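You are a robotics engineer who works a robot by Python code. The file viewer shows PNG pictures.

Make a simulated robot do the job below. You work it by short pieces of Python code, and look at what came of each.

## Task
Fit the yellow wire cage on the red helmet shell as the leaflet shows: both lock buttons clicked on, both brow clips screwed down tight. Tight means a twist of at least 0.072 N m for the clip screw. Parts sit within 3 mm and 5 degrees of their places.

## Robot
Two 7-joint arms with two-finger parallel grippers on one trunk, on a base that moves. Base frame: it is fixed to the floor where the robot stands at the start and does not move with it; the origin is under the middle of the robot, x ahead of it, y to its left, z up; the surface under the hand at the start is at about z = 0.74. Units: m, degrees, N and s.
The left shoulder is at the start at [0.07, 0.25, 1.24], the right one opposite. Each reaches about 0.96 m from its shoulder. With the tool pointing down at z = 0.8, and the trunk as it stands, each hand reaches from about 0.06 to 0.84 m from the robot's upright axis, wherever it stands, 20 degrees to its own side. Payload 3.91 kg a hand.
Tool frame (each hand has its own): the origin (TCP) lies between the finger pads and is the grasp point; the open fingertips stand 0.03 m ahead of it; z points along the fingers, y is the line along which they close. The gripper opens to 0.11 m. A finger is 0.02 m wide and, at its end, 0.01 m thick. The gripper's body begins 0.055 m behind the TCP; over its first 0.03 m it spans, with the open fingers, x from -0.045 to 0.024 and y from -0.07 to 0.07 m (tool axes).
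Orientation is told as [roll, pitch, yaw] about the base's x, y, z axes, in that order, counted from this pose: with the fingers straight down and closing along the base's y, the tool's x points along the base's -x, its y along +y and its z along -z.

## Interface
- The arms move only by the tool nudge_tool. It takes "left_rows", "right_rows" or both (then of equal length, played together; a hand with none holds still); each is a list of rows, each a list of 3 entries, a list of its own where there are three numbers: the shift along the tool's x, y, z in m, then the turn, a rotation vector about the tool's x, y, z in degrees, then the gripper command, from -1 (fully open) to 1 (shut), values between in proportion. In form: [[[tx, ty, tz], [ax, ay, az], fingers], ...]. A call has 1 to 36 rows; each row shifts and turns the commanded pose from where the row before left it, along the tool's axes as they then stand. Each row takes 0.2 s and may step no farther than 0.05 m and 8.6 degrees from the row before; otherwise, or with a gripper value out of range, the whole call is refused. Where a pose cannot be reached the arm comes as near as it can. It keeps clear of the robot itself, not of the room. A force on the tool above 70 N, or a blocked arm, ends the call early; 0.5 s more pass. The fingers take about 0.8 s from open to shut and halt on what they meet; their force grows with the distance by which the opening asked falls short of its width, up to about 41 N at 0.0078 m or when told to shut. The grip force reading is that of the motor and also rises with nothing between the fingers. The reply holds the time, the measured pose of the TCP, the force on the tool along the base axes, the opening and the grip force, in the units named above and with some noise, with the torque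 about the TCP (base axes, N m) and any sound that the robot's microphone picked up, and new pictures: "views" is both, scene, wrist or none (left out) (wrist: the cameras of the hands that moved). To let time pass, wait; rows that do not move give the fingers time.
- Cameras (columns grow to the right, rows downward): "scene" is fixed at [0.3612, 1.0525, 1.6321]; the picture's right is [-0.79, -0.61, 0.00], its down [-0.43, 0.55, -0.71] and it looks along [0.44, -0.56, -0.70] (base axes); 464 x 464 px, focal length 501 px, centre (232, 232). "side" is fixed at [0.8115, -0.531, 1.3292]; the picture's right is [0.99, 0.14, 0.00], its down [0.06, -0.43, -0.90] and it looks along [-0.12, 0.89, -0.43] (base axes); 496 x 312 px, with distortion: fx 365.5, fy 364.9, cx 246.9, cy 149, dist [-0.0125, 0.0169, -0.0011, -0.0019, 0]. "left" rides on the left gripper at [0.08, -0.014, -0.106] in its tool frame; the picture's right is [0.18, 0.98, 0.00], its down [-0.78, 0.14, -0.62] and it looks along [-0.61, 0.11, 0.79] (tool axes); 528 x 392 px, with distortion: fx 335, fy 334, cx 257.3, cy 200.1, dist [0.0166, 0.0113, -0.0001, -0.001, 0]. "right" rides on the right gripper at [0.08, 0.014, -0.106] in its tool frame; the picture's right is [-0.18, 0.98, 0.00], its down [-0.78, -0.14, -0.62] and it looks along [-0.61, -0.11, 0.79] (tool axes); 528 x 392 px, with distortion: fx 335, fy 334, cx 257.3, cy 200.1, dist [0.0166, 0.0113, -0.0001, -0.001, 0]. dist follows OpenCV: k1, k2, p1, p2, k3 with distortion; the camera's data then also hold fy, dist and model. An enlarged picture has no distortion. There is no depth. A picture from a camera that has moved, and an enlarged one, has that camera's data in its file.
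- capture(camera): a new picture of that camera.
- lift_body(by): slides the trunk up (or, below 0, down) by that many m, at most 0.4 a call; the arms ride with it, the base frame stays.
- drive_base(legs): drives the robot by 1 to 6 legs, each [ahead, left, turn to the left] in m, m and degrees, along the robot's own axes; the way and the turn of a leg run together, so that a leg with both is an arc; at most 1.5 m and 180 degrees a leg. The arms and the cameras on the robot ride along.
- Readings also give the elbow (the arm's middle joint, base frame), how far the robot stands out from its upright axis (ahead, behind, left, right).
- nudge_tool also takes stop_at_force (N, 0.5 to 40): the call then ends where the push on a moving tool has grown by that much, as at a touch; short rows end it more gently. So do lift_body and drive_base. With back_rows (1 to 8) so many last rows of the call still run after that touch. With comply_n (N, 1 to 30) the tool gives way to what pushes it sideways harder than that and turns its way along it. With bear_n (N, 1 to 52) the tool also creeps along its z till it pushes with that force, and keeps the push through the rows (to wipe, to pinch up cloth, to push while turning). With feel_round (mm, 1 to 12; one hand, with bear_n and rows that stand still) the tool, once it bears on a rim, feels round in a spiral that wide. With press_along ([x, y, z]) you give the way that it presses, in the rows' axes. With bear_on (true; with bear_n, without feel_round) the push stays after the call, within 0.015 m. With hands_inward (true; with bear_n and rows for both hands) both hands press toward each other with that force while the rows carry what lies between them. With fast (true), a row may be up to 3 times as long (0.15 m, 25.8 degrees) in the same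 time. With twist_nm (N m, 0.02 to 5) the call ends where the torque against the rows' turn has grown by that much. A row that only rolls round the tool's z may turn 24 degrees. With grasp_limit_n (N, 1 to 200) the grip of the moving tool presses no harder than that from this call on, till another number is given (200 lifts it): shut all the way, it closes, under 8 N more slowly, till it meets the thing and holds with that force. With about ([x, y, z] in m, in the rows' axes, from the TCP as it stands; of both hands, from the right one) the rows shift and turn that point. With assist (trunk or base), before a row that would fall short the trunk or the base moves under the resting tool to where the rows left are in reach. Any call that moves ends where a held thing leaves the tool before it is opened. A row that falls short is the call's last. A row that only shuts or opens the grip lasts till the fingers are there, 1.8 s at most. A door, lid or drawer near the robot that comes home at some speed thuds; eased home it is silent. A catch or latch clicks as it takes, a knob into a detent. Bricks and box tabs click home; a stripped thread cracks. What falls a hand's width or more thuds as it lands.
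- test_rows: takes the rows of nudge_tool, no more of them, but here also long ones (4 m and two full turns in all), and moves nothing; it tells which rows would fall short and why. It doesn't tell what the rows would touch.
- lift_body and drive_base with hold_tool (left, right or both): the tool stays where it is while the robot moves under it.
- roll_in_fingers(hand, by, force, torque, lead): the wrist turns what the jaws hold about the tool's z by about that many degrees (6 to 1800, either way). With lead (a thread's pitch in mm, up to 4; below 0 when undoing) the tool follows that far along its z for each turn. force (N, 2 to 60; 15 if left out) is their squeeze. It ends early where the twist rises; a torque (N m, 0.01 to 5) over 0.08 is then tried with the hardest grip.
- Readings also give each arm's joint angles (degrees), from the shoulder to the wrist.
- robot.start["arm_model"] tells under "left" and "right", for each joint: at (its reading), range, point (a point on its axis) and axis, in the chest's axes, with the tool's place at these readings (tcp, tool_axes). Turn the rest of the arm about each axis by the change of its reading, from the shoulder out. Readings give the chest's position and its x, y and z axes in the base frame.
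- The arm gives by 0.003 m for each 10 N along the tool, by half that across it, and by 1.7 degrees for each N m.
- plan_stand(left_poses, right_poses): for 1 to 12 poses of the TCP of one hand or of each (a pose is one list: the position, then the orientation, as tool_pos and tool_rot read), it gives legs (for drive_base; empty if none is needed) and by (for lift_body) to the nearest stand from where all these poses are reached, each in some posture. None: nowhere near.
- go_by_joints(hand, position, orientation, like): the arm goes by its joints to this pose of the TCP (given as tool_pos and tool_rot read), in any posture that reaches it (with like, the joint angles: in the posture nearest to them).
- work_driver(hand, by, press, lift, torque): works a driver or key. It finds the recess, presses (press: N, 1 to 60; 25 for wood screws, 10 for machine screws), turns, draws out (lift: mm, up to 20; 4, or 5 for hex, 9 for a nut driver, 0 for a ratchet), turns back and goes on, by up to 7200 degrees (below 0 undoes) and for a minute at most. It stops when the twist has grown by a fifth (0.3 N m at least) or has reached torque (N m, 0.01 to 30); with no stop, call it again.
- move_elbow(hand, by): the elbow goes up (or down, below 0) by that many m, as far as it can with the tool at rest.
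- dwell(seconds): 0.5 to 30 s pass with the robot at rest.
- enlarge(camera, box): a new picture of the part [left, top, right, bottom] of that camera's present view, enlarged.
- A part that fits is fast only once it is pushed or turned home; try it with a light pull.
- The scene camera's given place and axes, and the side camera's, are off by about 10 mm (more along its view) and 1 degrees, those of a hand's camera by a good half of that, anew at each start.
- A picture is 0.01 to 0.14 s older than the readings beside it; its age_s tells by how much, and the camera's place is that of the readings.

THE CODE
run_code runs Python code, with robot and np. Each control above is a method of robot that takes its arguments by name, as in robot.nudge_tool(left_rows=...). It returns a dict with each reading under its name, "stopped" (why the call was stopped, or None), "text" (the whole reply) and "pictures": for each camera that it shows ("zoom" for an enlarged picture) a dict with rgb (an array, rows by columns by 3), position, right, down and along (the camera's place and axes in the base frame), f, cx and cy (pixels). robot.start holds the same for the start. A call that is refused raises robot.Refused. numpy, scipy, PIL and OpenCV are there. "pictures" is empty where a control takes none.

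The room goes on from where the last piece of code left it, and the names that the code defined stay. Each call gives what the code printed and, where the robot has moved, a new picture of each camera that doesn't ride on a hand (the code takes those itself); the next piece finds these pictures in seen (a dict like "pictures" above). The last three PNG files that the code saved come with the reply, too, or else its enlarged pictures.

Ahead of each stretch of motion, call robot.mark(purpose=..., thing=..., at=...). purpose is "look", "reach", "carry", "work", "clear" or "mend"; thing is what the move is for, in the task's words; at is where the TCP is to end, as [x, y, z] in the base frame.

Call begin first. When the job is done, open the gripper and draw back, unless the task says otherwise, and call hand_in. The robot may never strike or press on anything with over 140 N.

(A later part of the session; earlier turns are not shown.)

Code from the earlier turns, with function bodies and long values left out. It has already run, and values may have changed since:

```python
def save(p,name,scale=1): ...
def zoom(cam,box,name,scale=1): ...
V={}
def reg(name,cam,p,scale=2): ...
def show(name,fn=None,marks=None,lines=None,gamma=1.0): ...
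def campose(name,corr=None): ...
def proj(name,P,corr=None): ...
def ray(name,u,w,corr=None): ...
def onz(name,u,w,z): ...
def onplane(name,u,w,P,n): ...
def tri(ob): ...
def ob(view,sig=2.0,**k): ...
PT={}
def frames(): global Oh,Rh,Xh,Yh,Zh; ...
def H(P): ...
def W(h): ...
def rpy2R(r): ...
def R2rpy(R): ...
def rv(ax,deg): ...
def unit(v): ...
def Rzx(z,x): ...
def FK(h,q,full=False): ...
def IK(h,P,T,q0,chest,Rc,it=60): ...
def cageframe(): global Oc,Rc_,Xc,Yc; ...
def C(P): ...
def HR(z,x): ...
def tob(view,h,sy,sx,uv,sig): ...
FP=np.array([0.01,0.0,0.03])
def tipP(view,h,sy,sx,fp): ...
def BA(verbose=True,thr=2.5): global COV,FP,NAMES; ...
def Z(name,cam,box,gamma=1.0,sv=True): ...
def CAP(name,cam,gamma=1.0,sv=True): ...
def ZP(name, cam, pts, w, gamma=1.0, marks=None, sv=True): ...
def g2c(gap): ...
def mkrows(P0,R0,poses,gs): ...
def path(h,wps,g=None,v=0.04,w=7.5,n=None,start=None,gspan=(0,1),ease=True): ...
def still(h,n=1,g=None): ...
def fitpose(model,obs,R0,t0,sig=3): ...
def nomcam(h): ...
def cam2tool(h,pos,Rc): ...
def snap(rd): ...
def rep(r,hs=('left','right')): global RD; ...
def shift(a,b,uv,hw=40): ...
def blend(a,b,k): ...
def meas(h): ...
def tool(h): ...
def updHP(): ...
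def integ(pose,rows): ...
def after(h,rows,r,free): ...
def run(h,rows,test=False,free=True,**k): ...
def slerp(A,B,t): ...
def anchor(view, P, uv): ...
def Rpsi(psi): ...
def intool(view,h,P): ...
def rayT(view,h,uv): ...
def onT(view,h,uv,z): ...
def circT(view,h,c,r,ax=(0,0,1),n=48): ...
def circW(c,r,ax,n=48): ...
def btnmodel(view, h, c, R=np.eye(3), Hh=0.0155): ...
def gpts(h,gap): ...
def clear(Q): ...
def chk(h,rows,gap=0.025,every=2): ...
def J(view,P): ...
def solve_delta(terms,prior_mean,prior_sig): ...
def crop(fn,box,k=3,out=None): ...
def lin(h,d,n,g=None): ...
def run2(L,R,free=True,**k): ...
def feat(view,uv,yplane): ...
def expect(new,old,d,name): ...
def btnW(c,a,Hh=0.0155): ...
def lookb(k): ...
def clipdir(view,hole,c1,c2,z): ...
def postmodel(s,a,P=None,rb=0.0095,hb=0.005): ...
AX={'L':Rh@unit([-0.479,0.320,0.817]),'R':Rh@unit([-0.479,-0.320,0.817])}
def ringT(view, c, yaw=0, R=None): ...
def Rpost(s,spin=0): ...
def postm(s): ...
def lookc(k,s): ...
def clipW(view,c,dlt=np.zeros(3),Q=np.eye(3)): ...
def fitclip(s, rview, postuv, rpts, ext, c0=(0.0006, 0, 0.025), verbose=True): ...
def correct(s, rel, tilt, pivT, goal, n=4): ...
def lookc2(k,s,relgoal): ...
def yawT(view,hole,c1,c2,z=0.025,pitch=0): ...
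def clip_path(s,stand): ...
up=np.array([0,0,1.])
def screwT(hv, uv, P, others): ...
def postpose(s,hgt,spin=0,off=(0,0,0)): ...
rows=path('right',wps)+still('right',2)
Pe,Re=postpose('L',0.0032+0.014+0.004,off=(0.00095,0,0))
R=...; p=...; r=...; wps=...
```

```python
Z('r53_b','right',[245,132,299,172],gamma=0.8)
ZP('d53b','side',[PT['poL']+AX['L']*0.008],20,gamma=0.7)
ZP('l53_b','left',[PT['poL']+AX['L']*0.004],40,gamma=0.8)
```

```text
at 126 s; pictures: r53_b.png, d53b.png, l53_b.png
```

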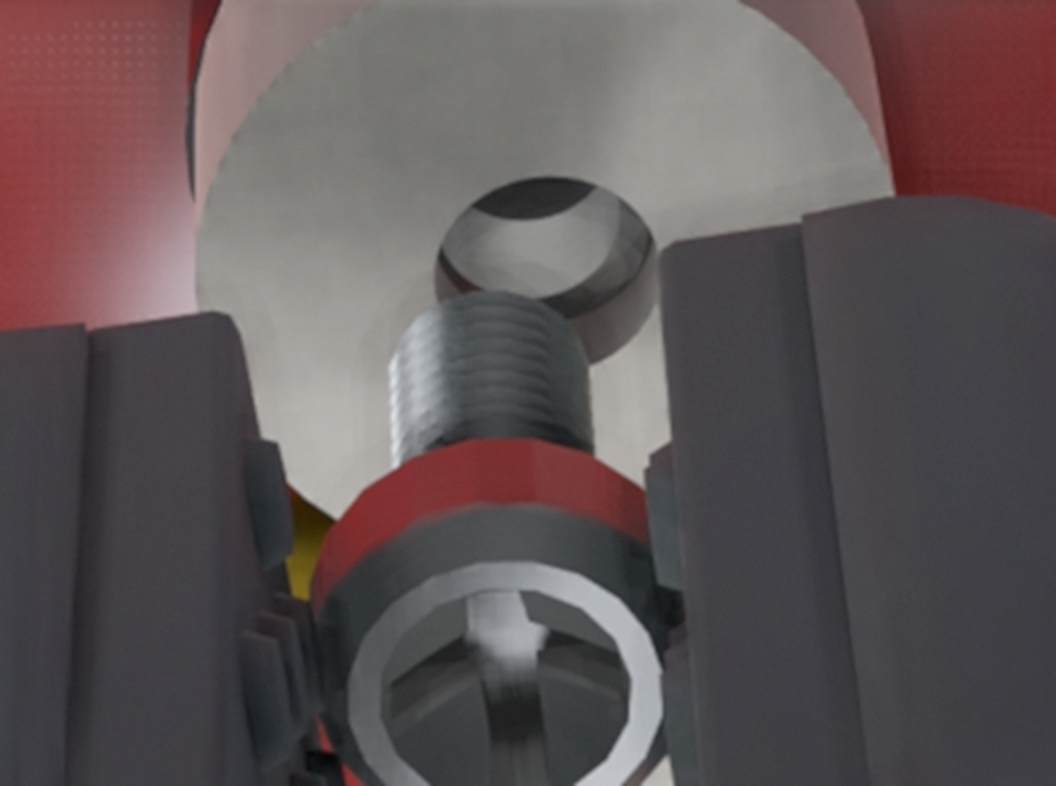

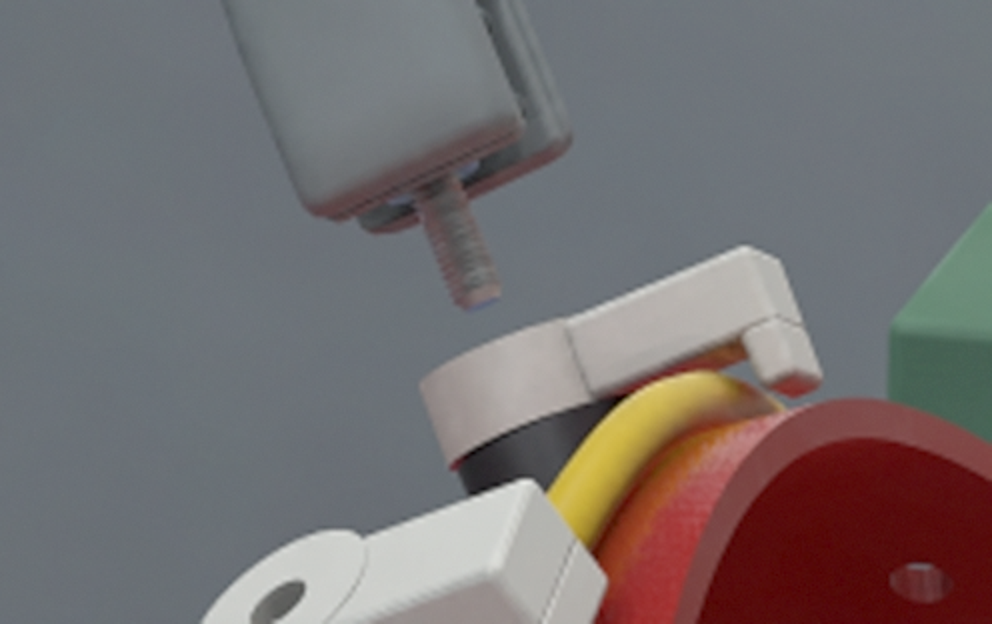

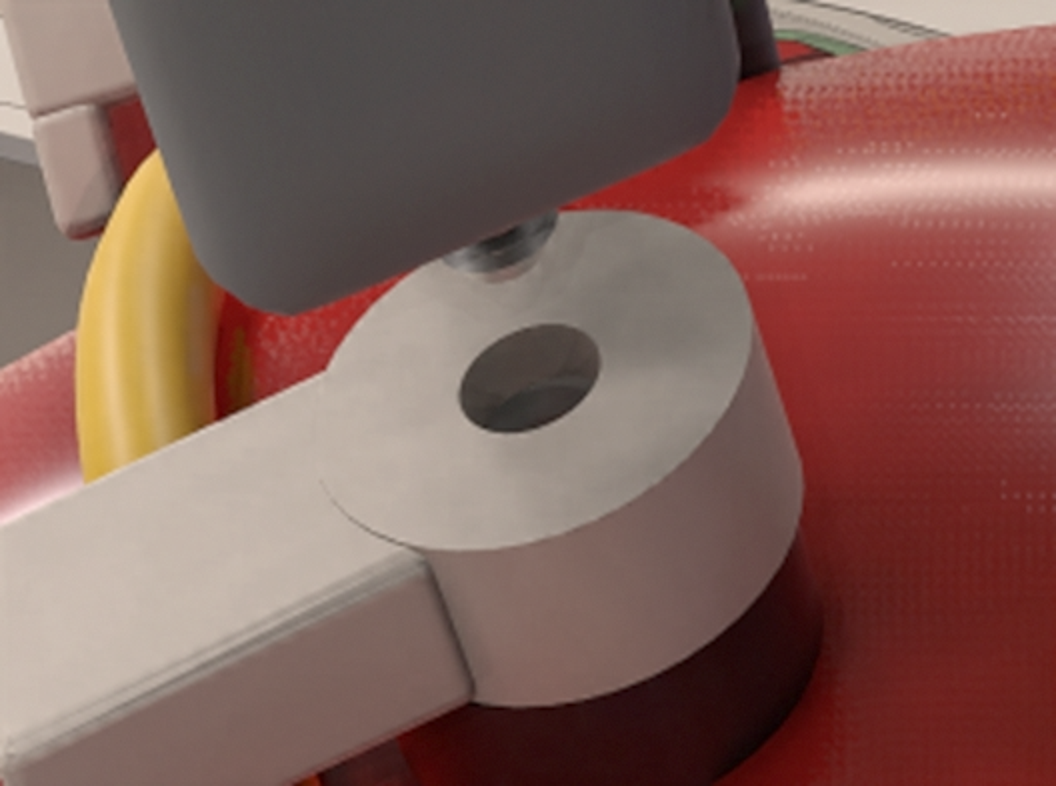

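```python
from scipy.optimize import least_squares
def TW(view,X):
    p,R,g=V[view]['hands']['right'];return p+R@np.array(X)
print('head',[(onT('r53_b','right',(507,699),z)*1000).round(2) for z in (0.0253,0.0258,0.0263)])
print('shank end',[(onT('r53_b','right',(490,380),z)*1000).round(2) for z in (0.040,0.041,0.042,0.043)])
print('hole',[(onT('r53_b','right',(547,276),z)*1000).round(2) for z in (0.046,0.047,0.048,0.049)])
for v in ('d53b','l53_b'):
    p,R,g=V[v]['hands']['right'];Jm=J(v,TW(v,[0,0,0.04]))@R/1000;print(v,'px/mm tool\n',Jm.round(2))
    print({f'{sy}{sx}':proj(v,tipP(v,'right',sy,sx,FP)).round(0) for sy in(-1,1) for sx in(-1,1)})
print('ct in tool',(lambda p,R,g:R.T@(PT['poL']+AX['L']*0.0032-p)*1000)(*V['r53_b']['hands']['right']).round(2))
```

```text
head [array([ 1.21,  0.06, 25.3 ]), array([ 0.9 ,  0.03, 25.8 ]), array([ 0.58, -0.  , 26.3 ])]
shank end [array([ 1.24,  0.  , 40.  ]), array([ 0.67, -0.06, 41.  ]), array([ 0.11, -0.12, 42.  ]), array([-0.45, -0.18, 43.  ])]
hole [array([ 0.6 ,  1.51, 46.  ]), array([ 0.05,  1.46, 47.  ]), array([-0.49,  1.41, 48.  ]), array([-1.03,  1.36, 49.  ])]
d53b px/mm tool
 [[-9.81  2.84  4.13]
 [ 4.55  0.82 10.12]]
{'-1-1': array([520., 129.]), '-11': array([330., 218.]), '1-1': array([547., 138.]), '11': array([358., 226.])}
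l53_b px/mm tool
 [[ 24.04   6.82   6.51]
 [-10.16  15.33  21.13]]
{'-1-1': array([142.,  37.]), '-11': array([ 616., -165.]), '1-1': array([205., 186.]), '11': array([686., -18.])}
ct in tool [-0.49  1.06 47.59]
at 126 s; pictures: none, as the robot has not moved
```

```python
print('rim',[(onT('r53_b','right',(537.3,199.6),z)*1000).round(2) for z in (0.0495,0.05,0.0505,0.051)])
print('bore',[(onT('r53_b','right',(523.5,134),z)*1000).round(2) for z in (0.053,0.054,0.055,0.056)])
v='r53_a'
c=np.array([0.00025,0.00149,0.0466])
cp=np.array([-0.0002,0.0011,0.0466])
Z('r53_c','right',[235,112,309,167],sv=False)
show('r53_c',lines=[circT('r53_c','right',c,0.009),circT('r53_c','right',c,0.00295),circT('r53_c','right',cp+[0,0,0.0082],0.009),circT('r53_c','right',cp+[0,0,0.0137],0.009),circT('r53_c','right',[0.00085,0,0.0407],0.0025)],gamma=0.7)
Z('r53_d','right',[260,136,284,154],gamma=0.7)
```

```text
rim [array([ 0.94,  1.41, 49.5 ]), array([ 0.67,  1.39, 50.  ]), array([ 0.41,  1.36, 50.5 ]), array([ 0.14,  1.34, 51.  ])]
bore [array([ 1.05,  1.16, 53.  ]), array([ 0.53,  1.11, 54.  ]), array([ 0.02,  1.06, 55.  ]), array([-0.5 ,  1.01, 56.  ])]
at 126 s; pictures: r53_c.png, r53_d.png
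```

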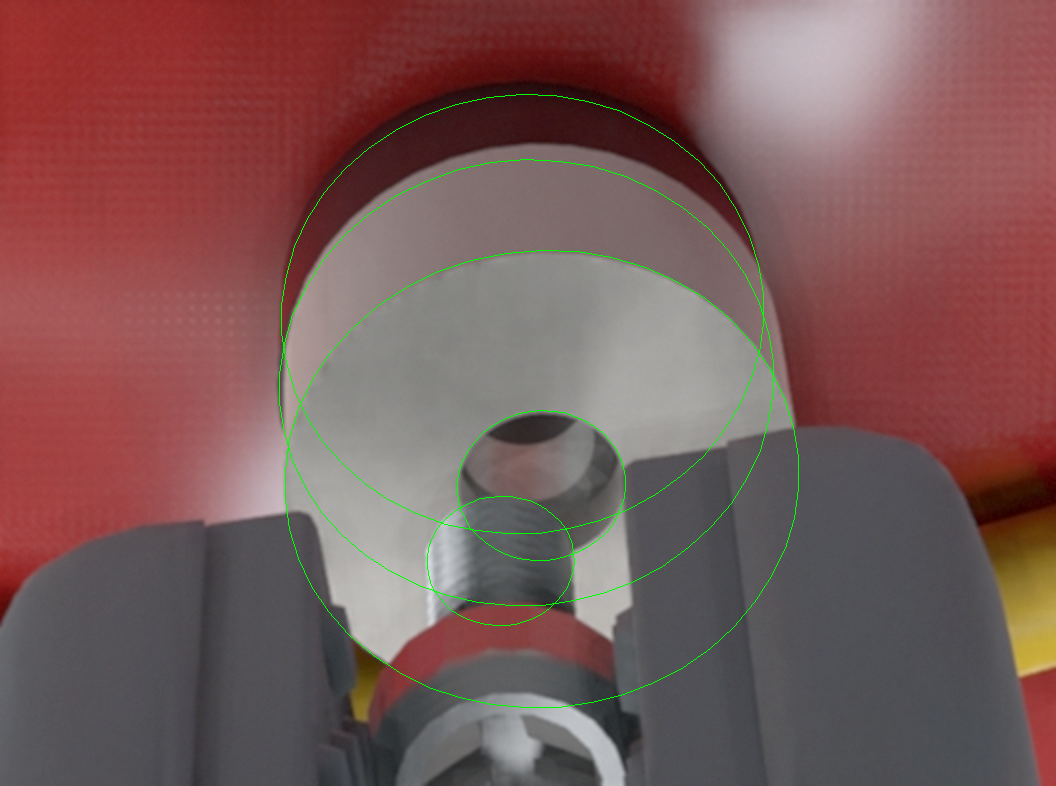

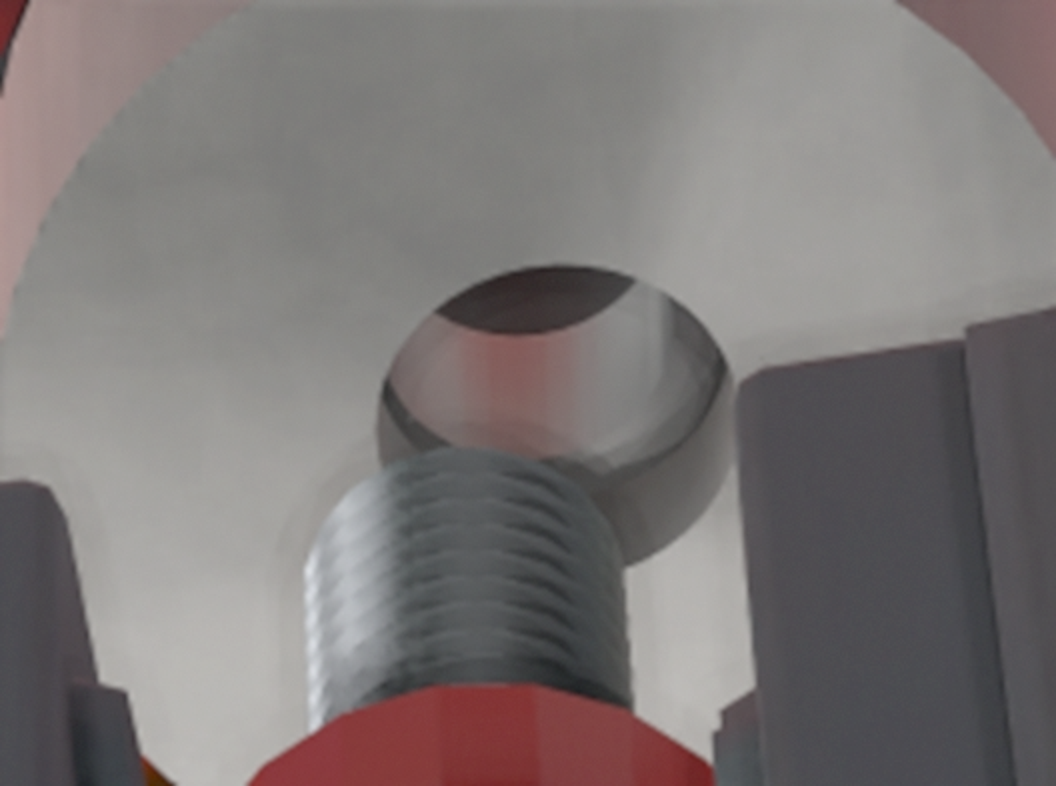

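```python
R=tool('right')[1]
rows=lin('right',R@np.array([-0.00055,0.00133,0.0041]),3)+still('right',1)
r=run('right',rows)
Z('r54_b','right',[245,132,299,172],gamma=0.8)
ZP('d54b','side',[PT['poL']+AX['L']*0.008],20,gamma=0.7)
ZP('l54_b','left',[PT['poL']+AX['L']*0.004],40,gamma=0.8)
```

```text
t 127.0 stopped None
right H [-0.1528  0.0491  0.0922] read [-0.1536  0.0485  0.092 ] rot [-23.97 -26.8    1.17] 
  F_H [ 0.07  0.72 -0.3 ] F_tool [-0.06  0.78  0.05] M_tool [-0.04  -0.007  0.037] gap 0.008 grip 19.4 q [93.7, -19.1, -116.1, 89.3, -107.8, 91.1, -73.7]
  > right joints allow a turn about the tool's z of: [260.0, -100.0]
  meas-cmd mm (H) [-0.32 -1.19 -0.12] deg [ 0.01 -0.22 -0.03]
  now right [-0.153   0.0496  0.0922]
at 127 s; pictures: scene, side, r54_b.png, d54b.png, l54_b.png
```

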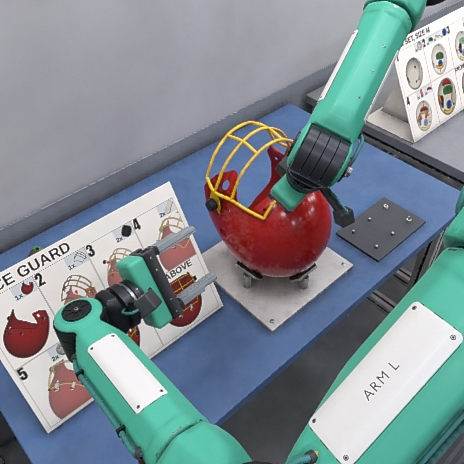

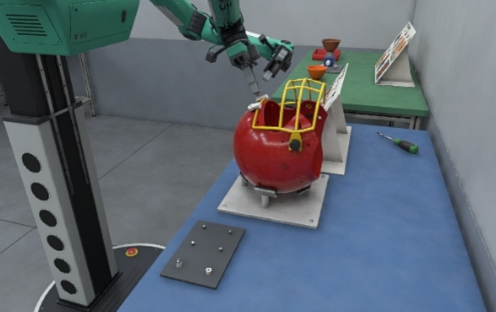

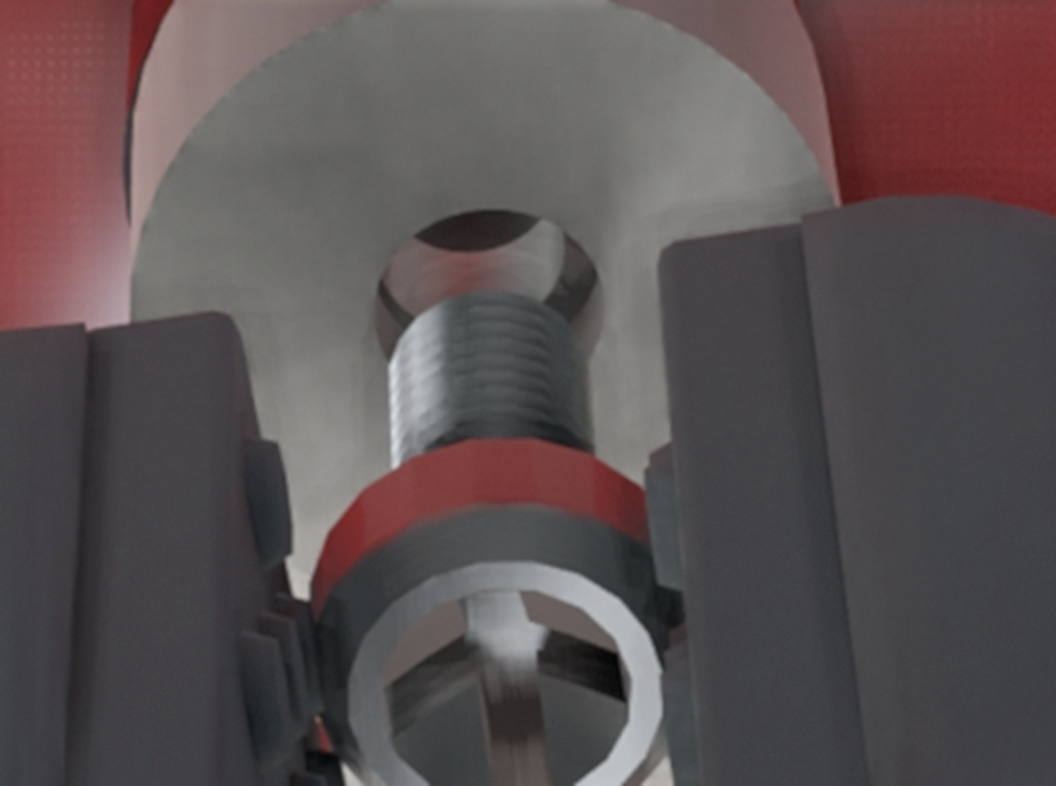

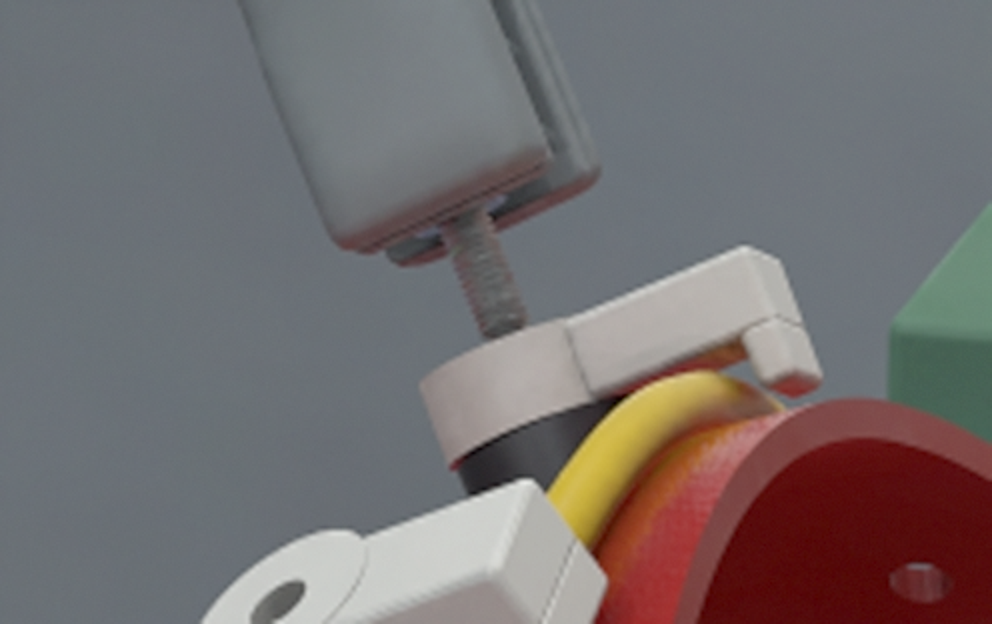

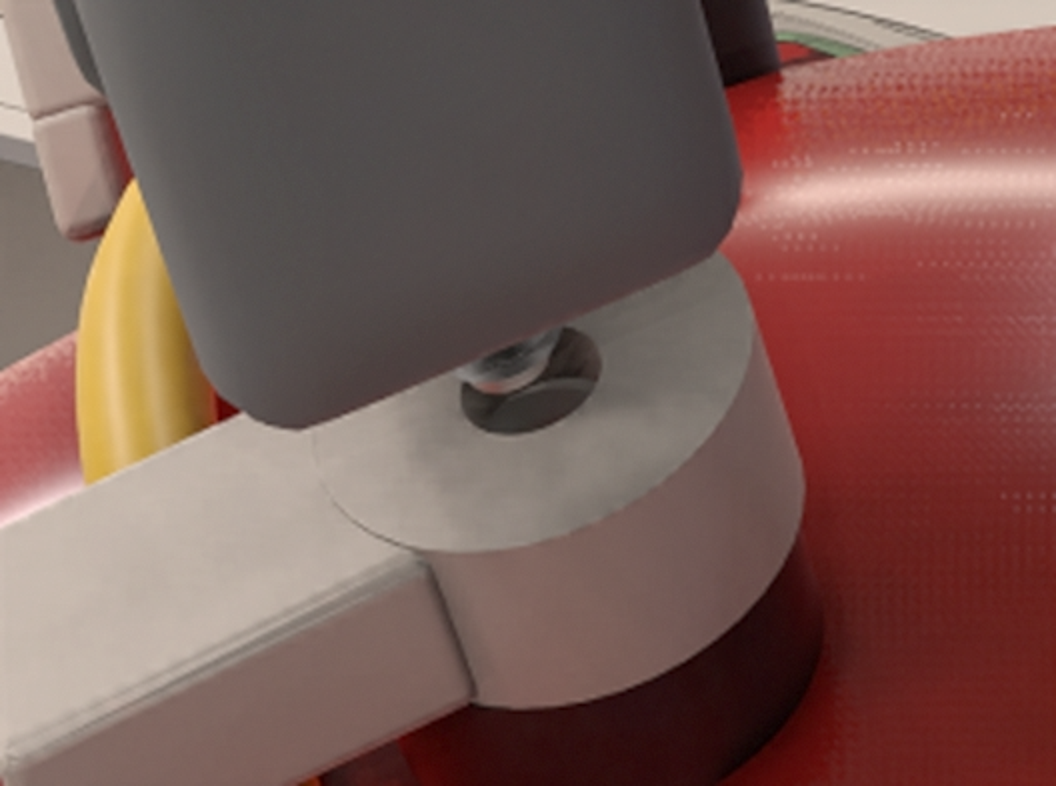

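```python
print('hole',[(onT('r54_b','right',(488.5,309),z)*1000).round(2) for z in (0.0425,0.043,0.0435)])
R=tool('right')[1];p54=tool('right')[0].copy()
rows=lin('right',R@np.array([0.00045,0.0,0.0008]),1)+lin('right',R@np.array([0,0,0.0095]),10)
r=run('right',rows,stop_at_force=3)
print('went',(R.T@(meas('right')[0]-p54)*1000).round(2))
Z('r55_b','right',[235,122,309,177],gamma=0.8)
ZP('d55b','side',[PT['poL']+AX['L']*0.008],20,gamma=0.7)
ZP('l55_b','left',[PT['poL']+AX['L']*0.004],60,gamma=0.8)
```

```text
hole [array([ 1.83,  0.11, 42.5 ]), array([ 1.55,  0.08, 43.  ]), array([ 1.28,  0.05, 43.5 ])]
t 130.0 stopped stopped in row 11 (right hand): the force on the tool changed by as much as was asked; the commanded pose now lies on the row's line, as far along as the tool got
right H [-0.149   0.0459  0.0835] read [-0.1497  0.0464  0.0838] rot [-23.87 -26.69   1.18] 
  F_H [2.69 0.28 0.4 ] F_tool [-2.59  0.11  0.88] M_tool [-0.022 -0.028  0.012] gap 0.008 grip 19.2 q [90.7, -17.5, -114.8, 89.1, -111.1, 93.1, -74.9]
  > right joints allow a turn about the tool's z of: [260.0, -100.0]
  > stopped in row 11 (right hand): the force on the tool changed by as much as was asked; the commanded pose now lies on the row's line, as far along as the tool got
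  now right [-0.1493  0.0461  0.0837]
went [ 1.19 -0.12  9.84]
at 130 s; pictures: scene, side, r55_b.png, d55b.png, l55_b.png
```

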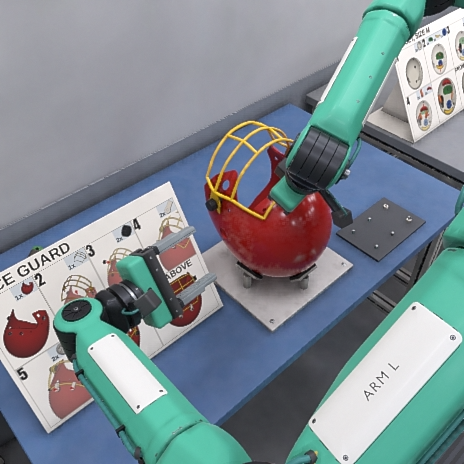

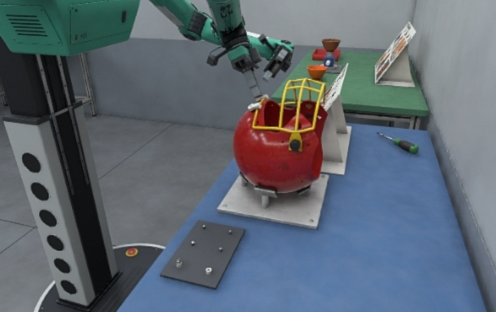

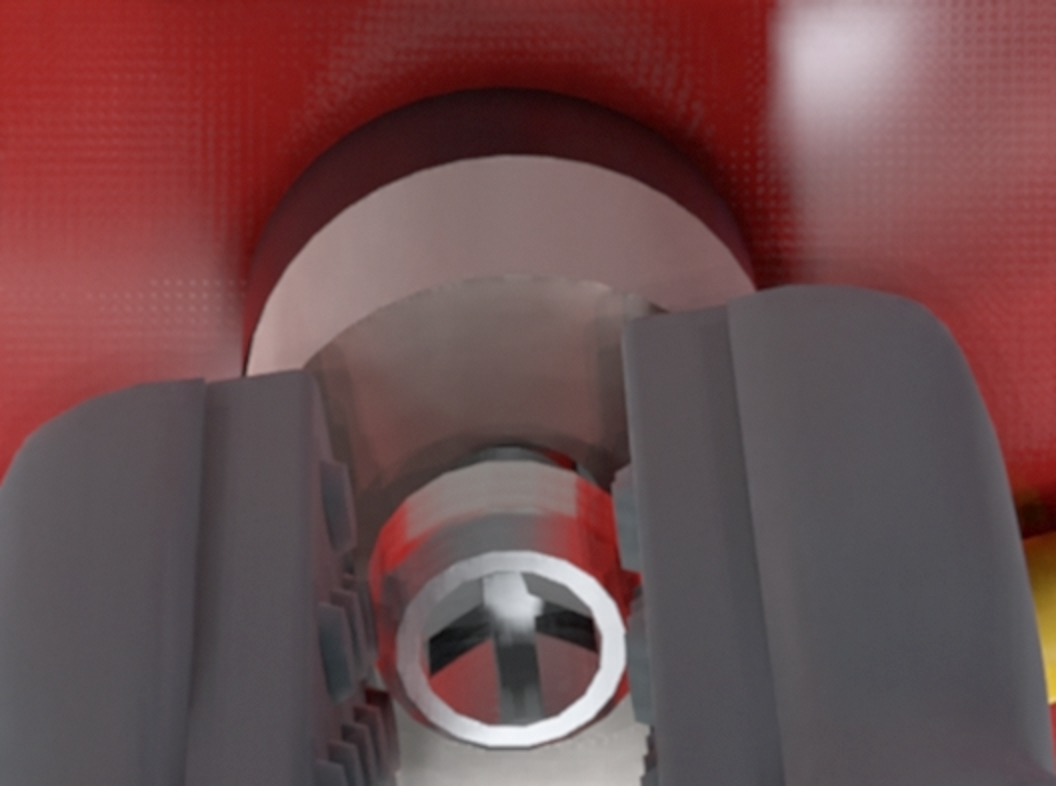

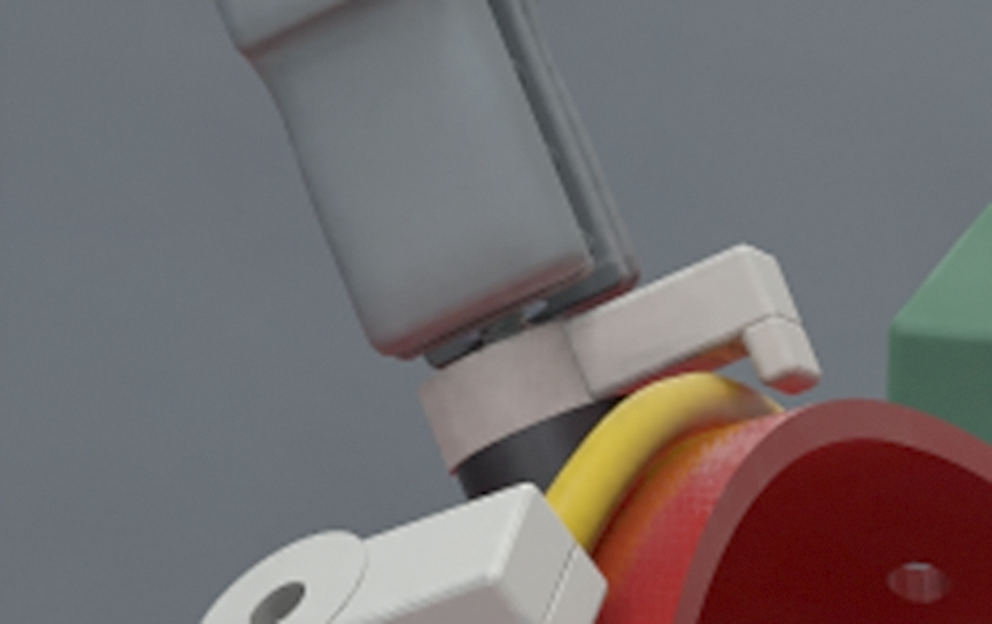

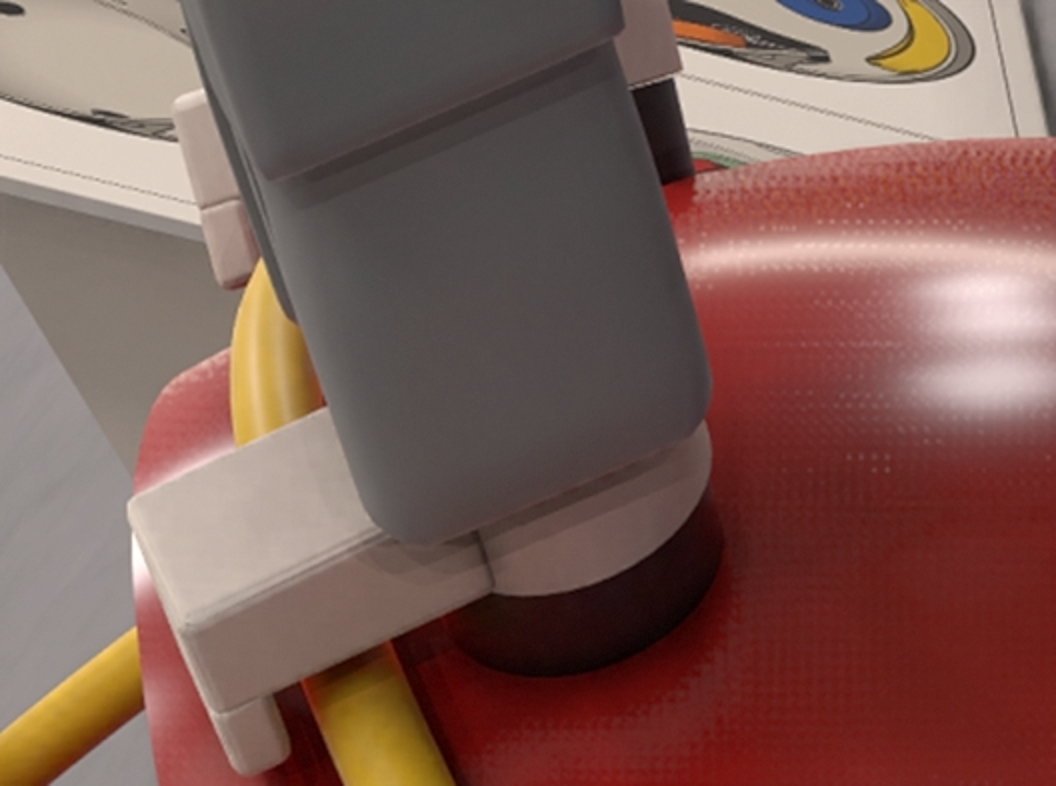

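```python
R=tool('right')[1]
robot.mark(purpose='work',thing='clip screw of the left brow clip',at=[float(x) for x in postpose('L',0.004)[0]])
rows=lin('right',R@np.array([-0.0004,0,0]),1)+still('right',3)
r=run('right',rows,bear_n=2.5)
print('went',(R.T@(meas('right')[0]-p54)*1000).round(2),'mean F tool',(R.T@np.array(r['right_mean force'])).round(2) if 'right_mean force' in r else None)
Z('r56_b','right',[235,122,309,177],gamma=0.8)
ZP('d56b','side',[PT['poL']+AX['L']*0.008],20,gamma=0.7)
```

```text
t 130.9 stopped None
right H [-0.1485  0.0454  0.0844] read [-0.1496  0.0465  0.0837] rot [-24.22 -26.78   1.25] 
  F_H [-1.12 -1.11  4.3 ] F_tool [-0.76 -2.61 -3.69] M_tool [ 0.085 -0.002 -0.009] gap 0.008 grip 19.0 q [90.6, -17.7, -114.8, 88.7, -111.0, 93.1, -75.0]
  > left_mean force: [-0.1, 0.16, -0.17]
  > right_mean force: [-0.34, -1.4, 4.53]
  > right joints allow a turn about the tool's z of: [260.0, -100.0]
  now right [-0.149   0.0459  0.0841]
went [ 0.8  -0.45  9.73] mean F tool [-1.7  -2.98 -3.28]
at 131 s; pictures: scene, side, r56_b.png, d56b.png
```

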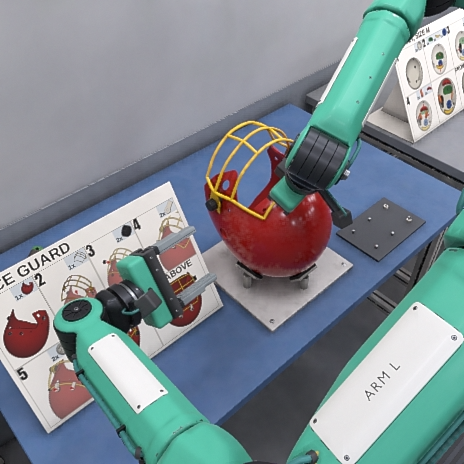

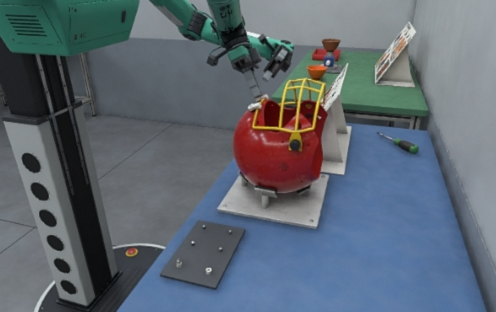

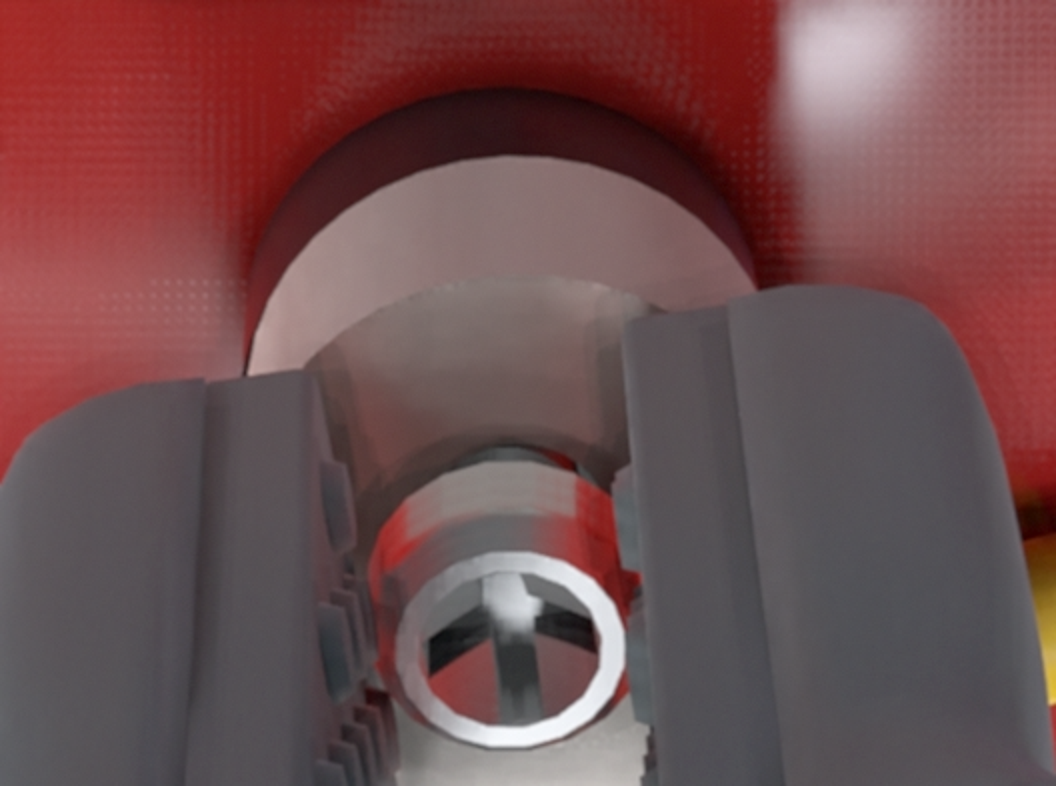

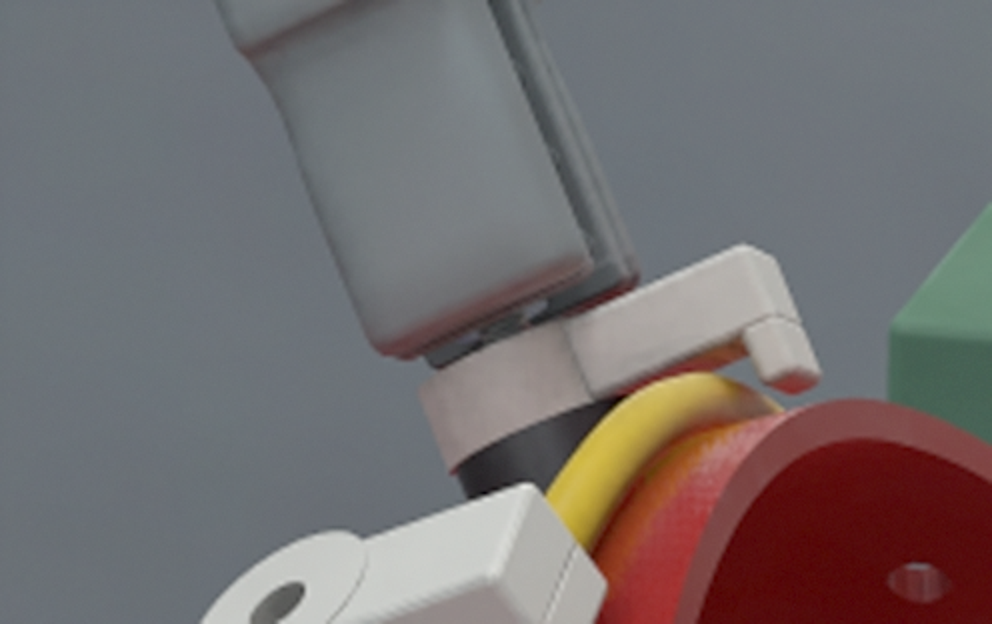

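```python
rows=[[[-0.00025,-0.00045,0],[0,0,8],1.0]]+[[[0,0,0],[0,0,a],1.0] for a in [16]+[24]*6+[12]]+still('right',2)
try:
    r=run('right',rows,bear_n=2.0,about=[0.00085,0,0.03],twist_nm=0.1)
except robot.Refused as e:
    print('refused',e)
R=tool('right')[1]
print('mean F tool',(R.T@np.array(r['right_mean force'])).round(2) if 'right_mean force' in r else None)
Z('r57_b','right',[215,110,325,192],gamma=0.8)
ZP('d57b','side',[PT['poL']+AX['L']*0.008],20,gamma=0.7)
ZP('l57_b','left',[PT['poL']+AX['L']*0.004],60,gamma=0.8)
```

```text
t 133.5 stopped None
right H [-0.1488  0.0442  0.0824] read [-0.1504  0.0453  0.0826] rot [  23.84   26.54 -179.19] 
  F_H [-2.79 -0.9   2.1 ] F_tool [-1.66  1.61 -2.76] M_tool [-0.03  -0.072 -0.012] gap 0.008 grip 19.0 q [68.4, -11.6, -95.6, 88.9, -137.1, 112.9, 91.6]
  > left_mean force: [0.26, -0.16, 0.08]
  > right_mean force: [-1.84, -0.84, 1.57]
  > right joints allow a turn about the tool's z of: [80.0, -280.0]
  now right [-0.1496  0.0448  0.0825]
mean F tool [-0.96  1.65 -1.71]
at 134 s; pictures: scene, side, r57_b.png, d57b.png, l57_b.png
```

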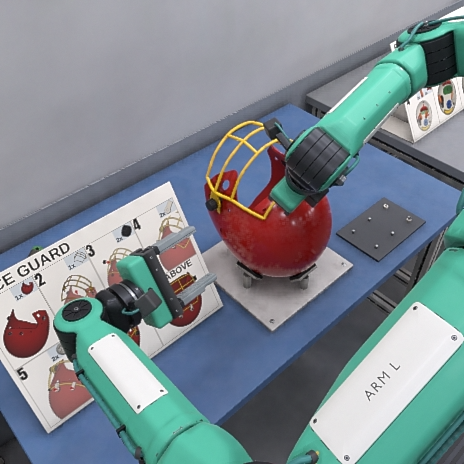

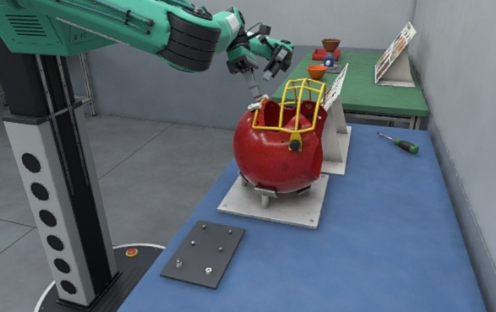

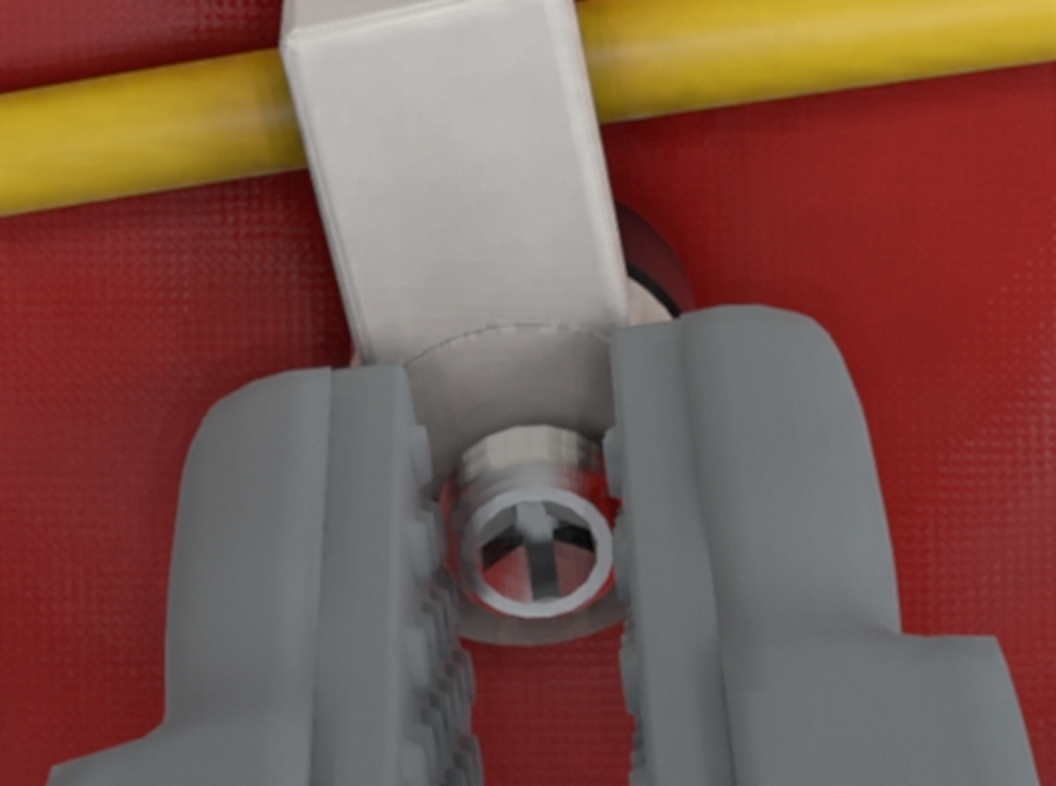

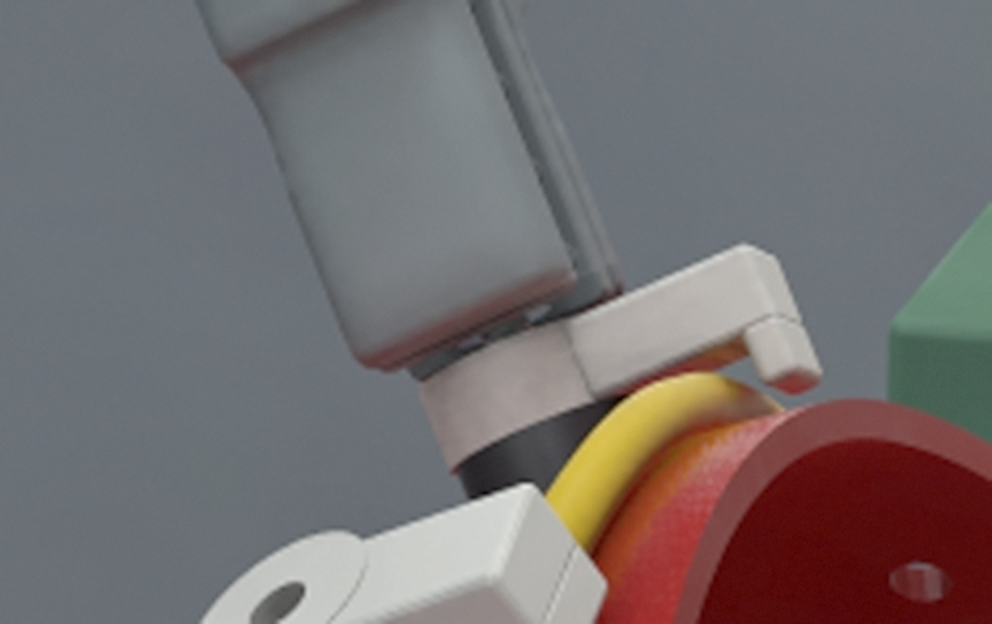

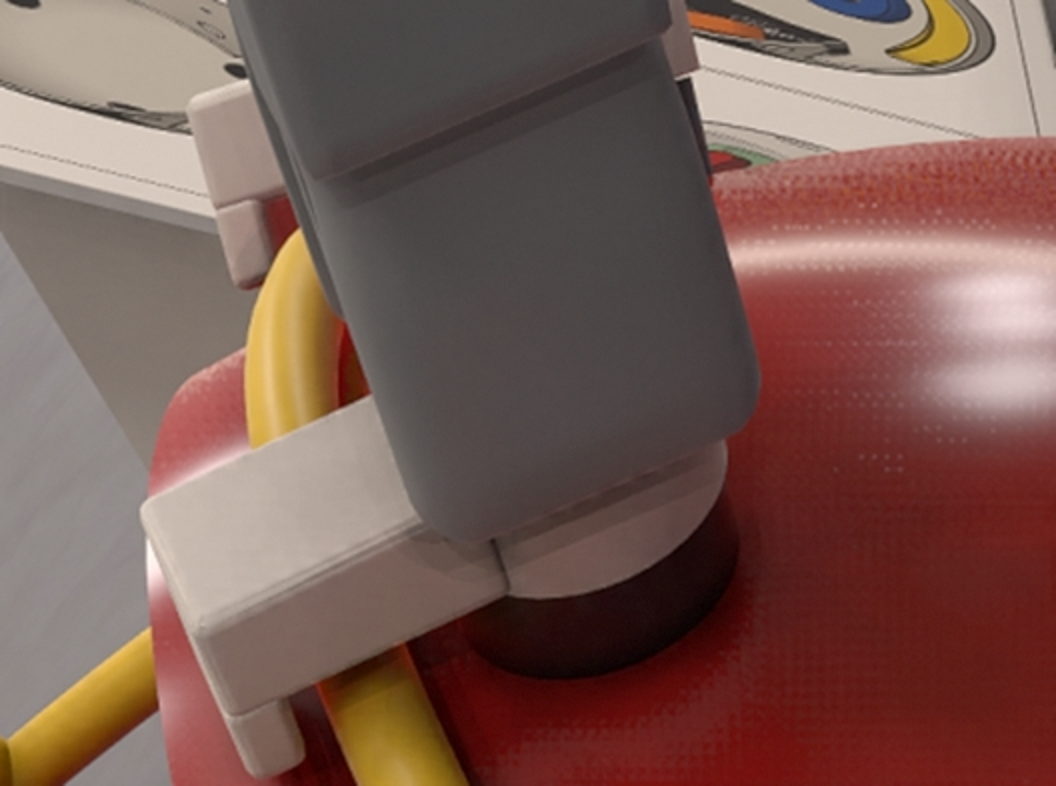

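```python
g=g2c(0.017)
rows=[[[0,0,0],[0,0,0],g],[[0.0007,0.00025,-0.0016],[0,0,-8],g]]+[[[0,0,0],[0,0,-a],g] for a in [20]+[24]*6+[8]]+still('right',1,g)
r=run('right',rows,free=False)
Z('r58_b','right',[235,132,309,187],sv=False)
show('r58_b',lines=[circT('r58_b','right',[0,0,0.0266],0.0037)],gamma=0.8)
ZP('d58b','side',[PT['poL']+AX['L']*0.008],20,gamma=0.7)
ZP('l58_b','left',[PT['poL']+AX['L']*0.004],60,gamma=0.8)
```

```text
t 136.3 stopped None
right H [-0.1495  0.0462  0.0825] read [-0.1503  0.0467  0.0833] rot [-24.02 -26.45   1.22] 
  F_H [ 0.46  0.28 -0.2 ] F_tool [-0.36  0.34  0.29] M_tool [ 0.005 -0.024  0.02 ] gap 0.0172 grip 0.0 q [91.5, -17.8, -115.1, 89.1, -110.0, 92.6, -74.7]
  > right joints allow a turn about the tool's z of: [260.0, -100.0]
  now right [-0.1499  0.0465  0.0829]
at 136 s; pictures: scene, side, r58_b.png, d58b.png, l58_b.png
```

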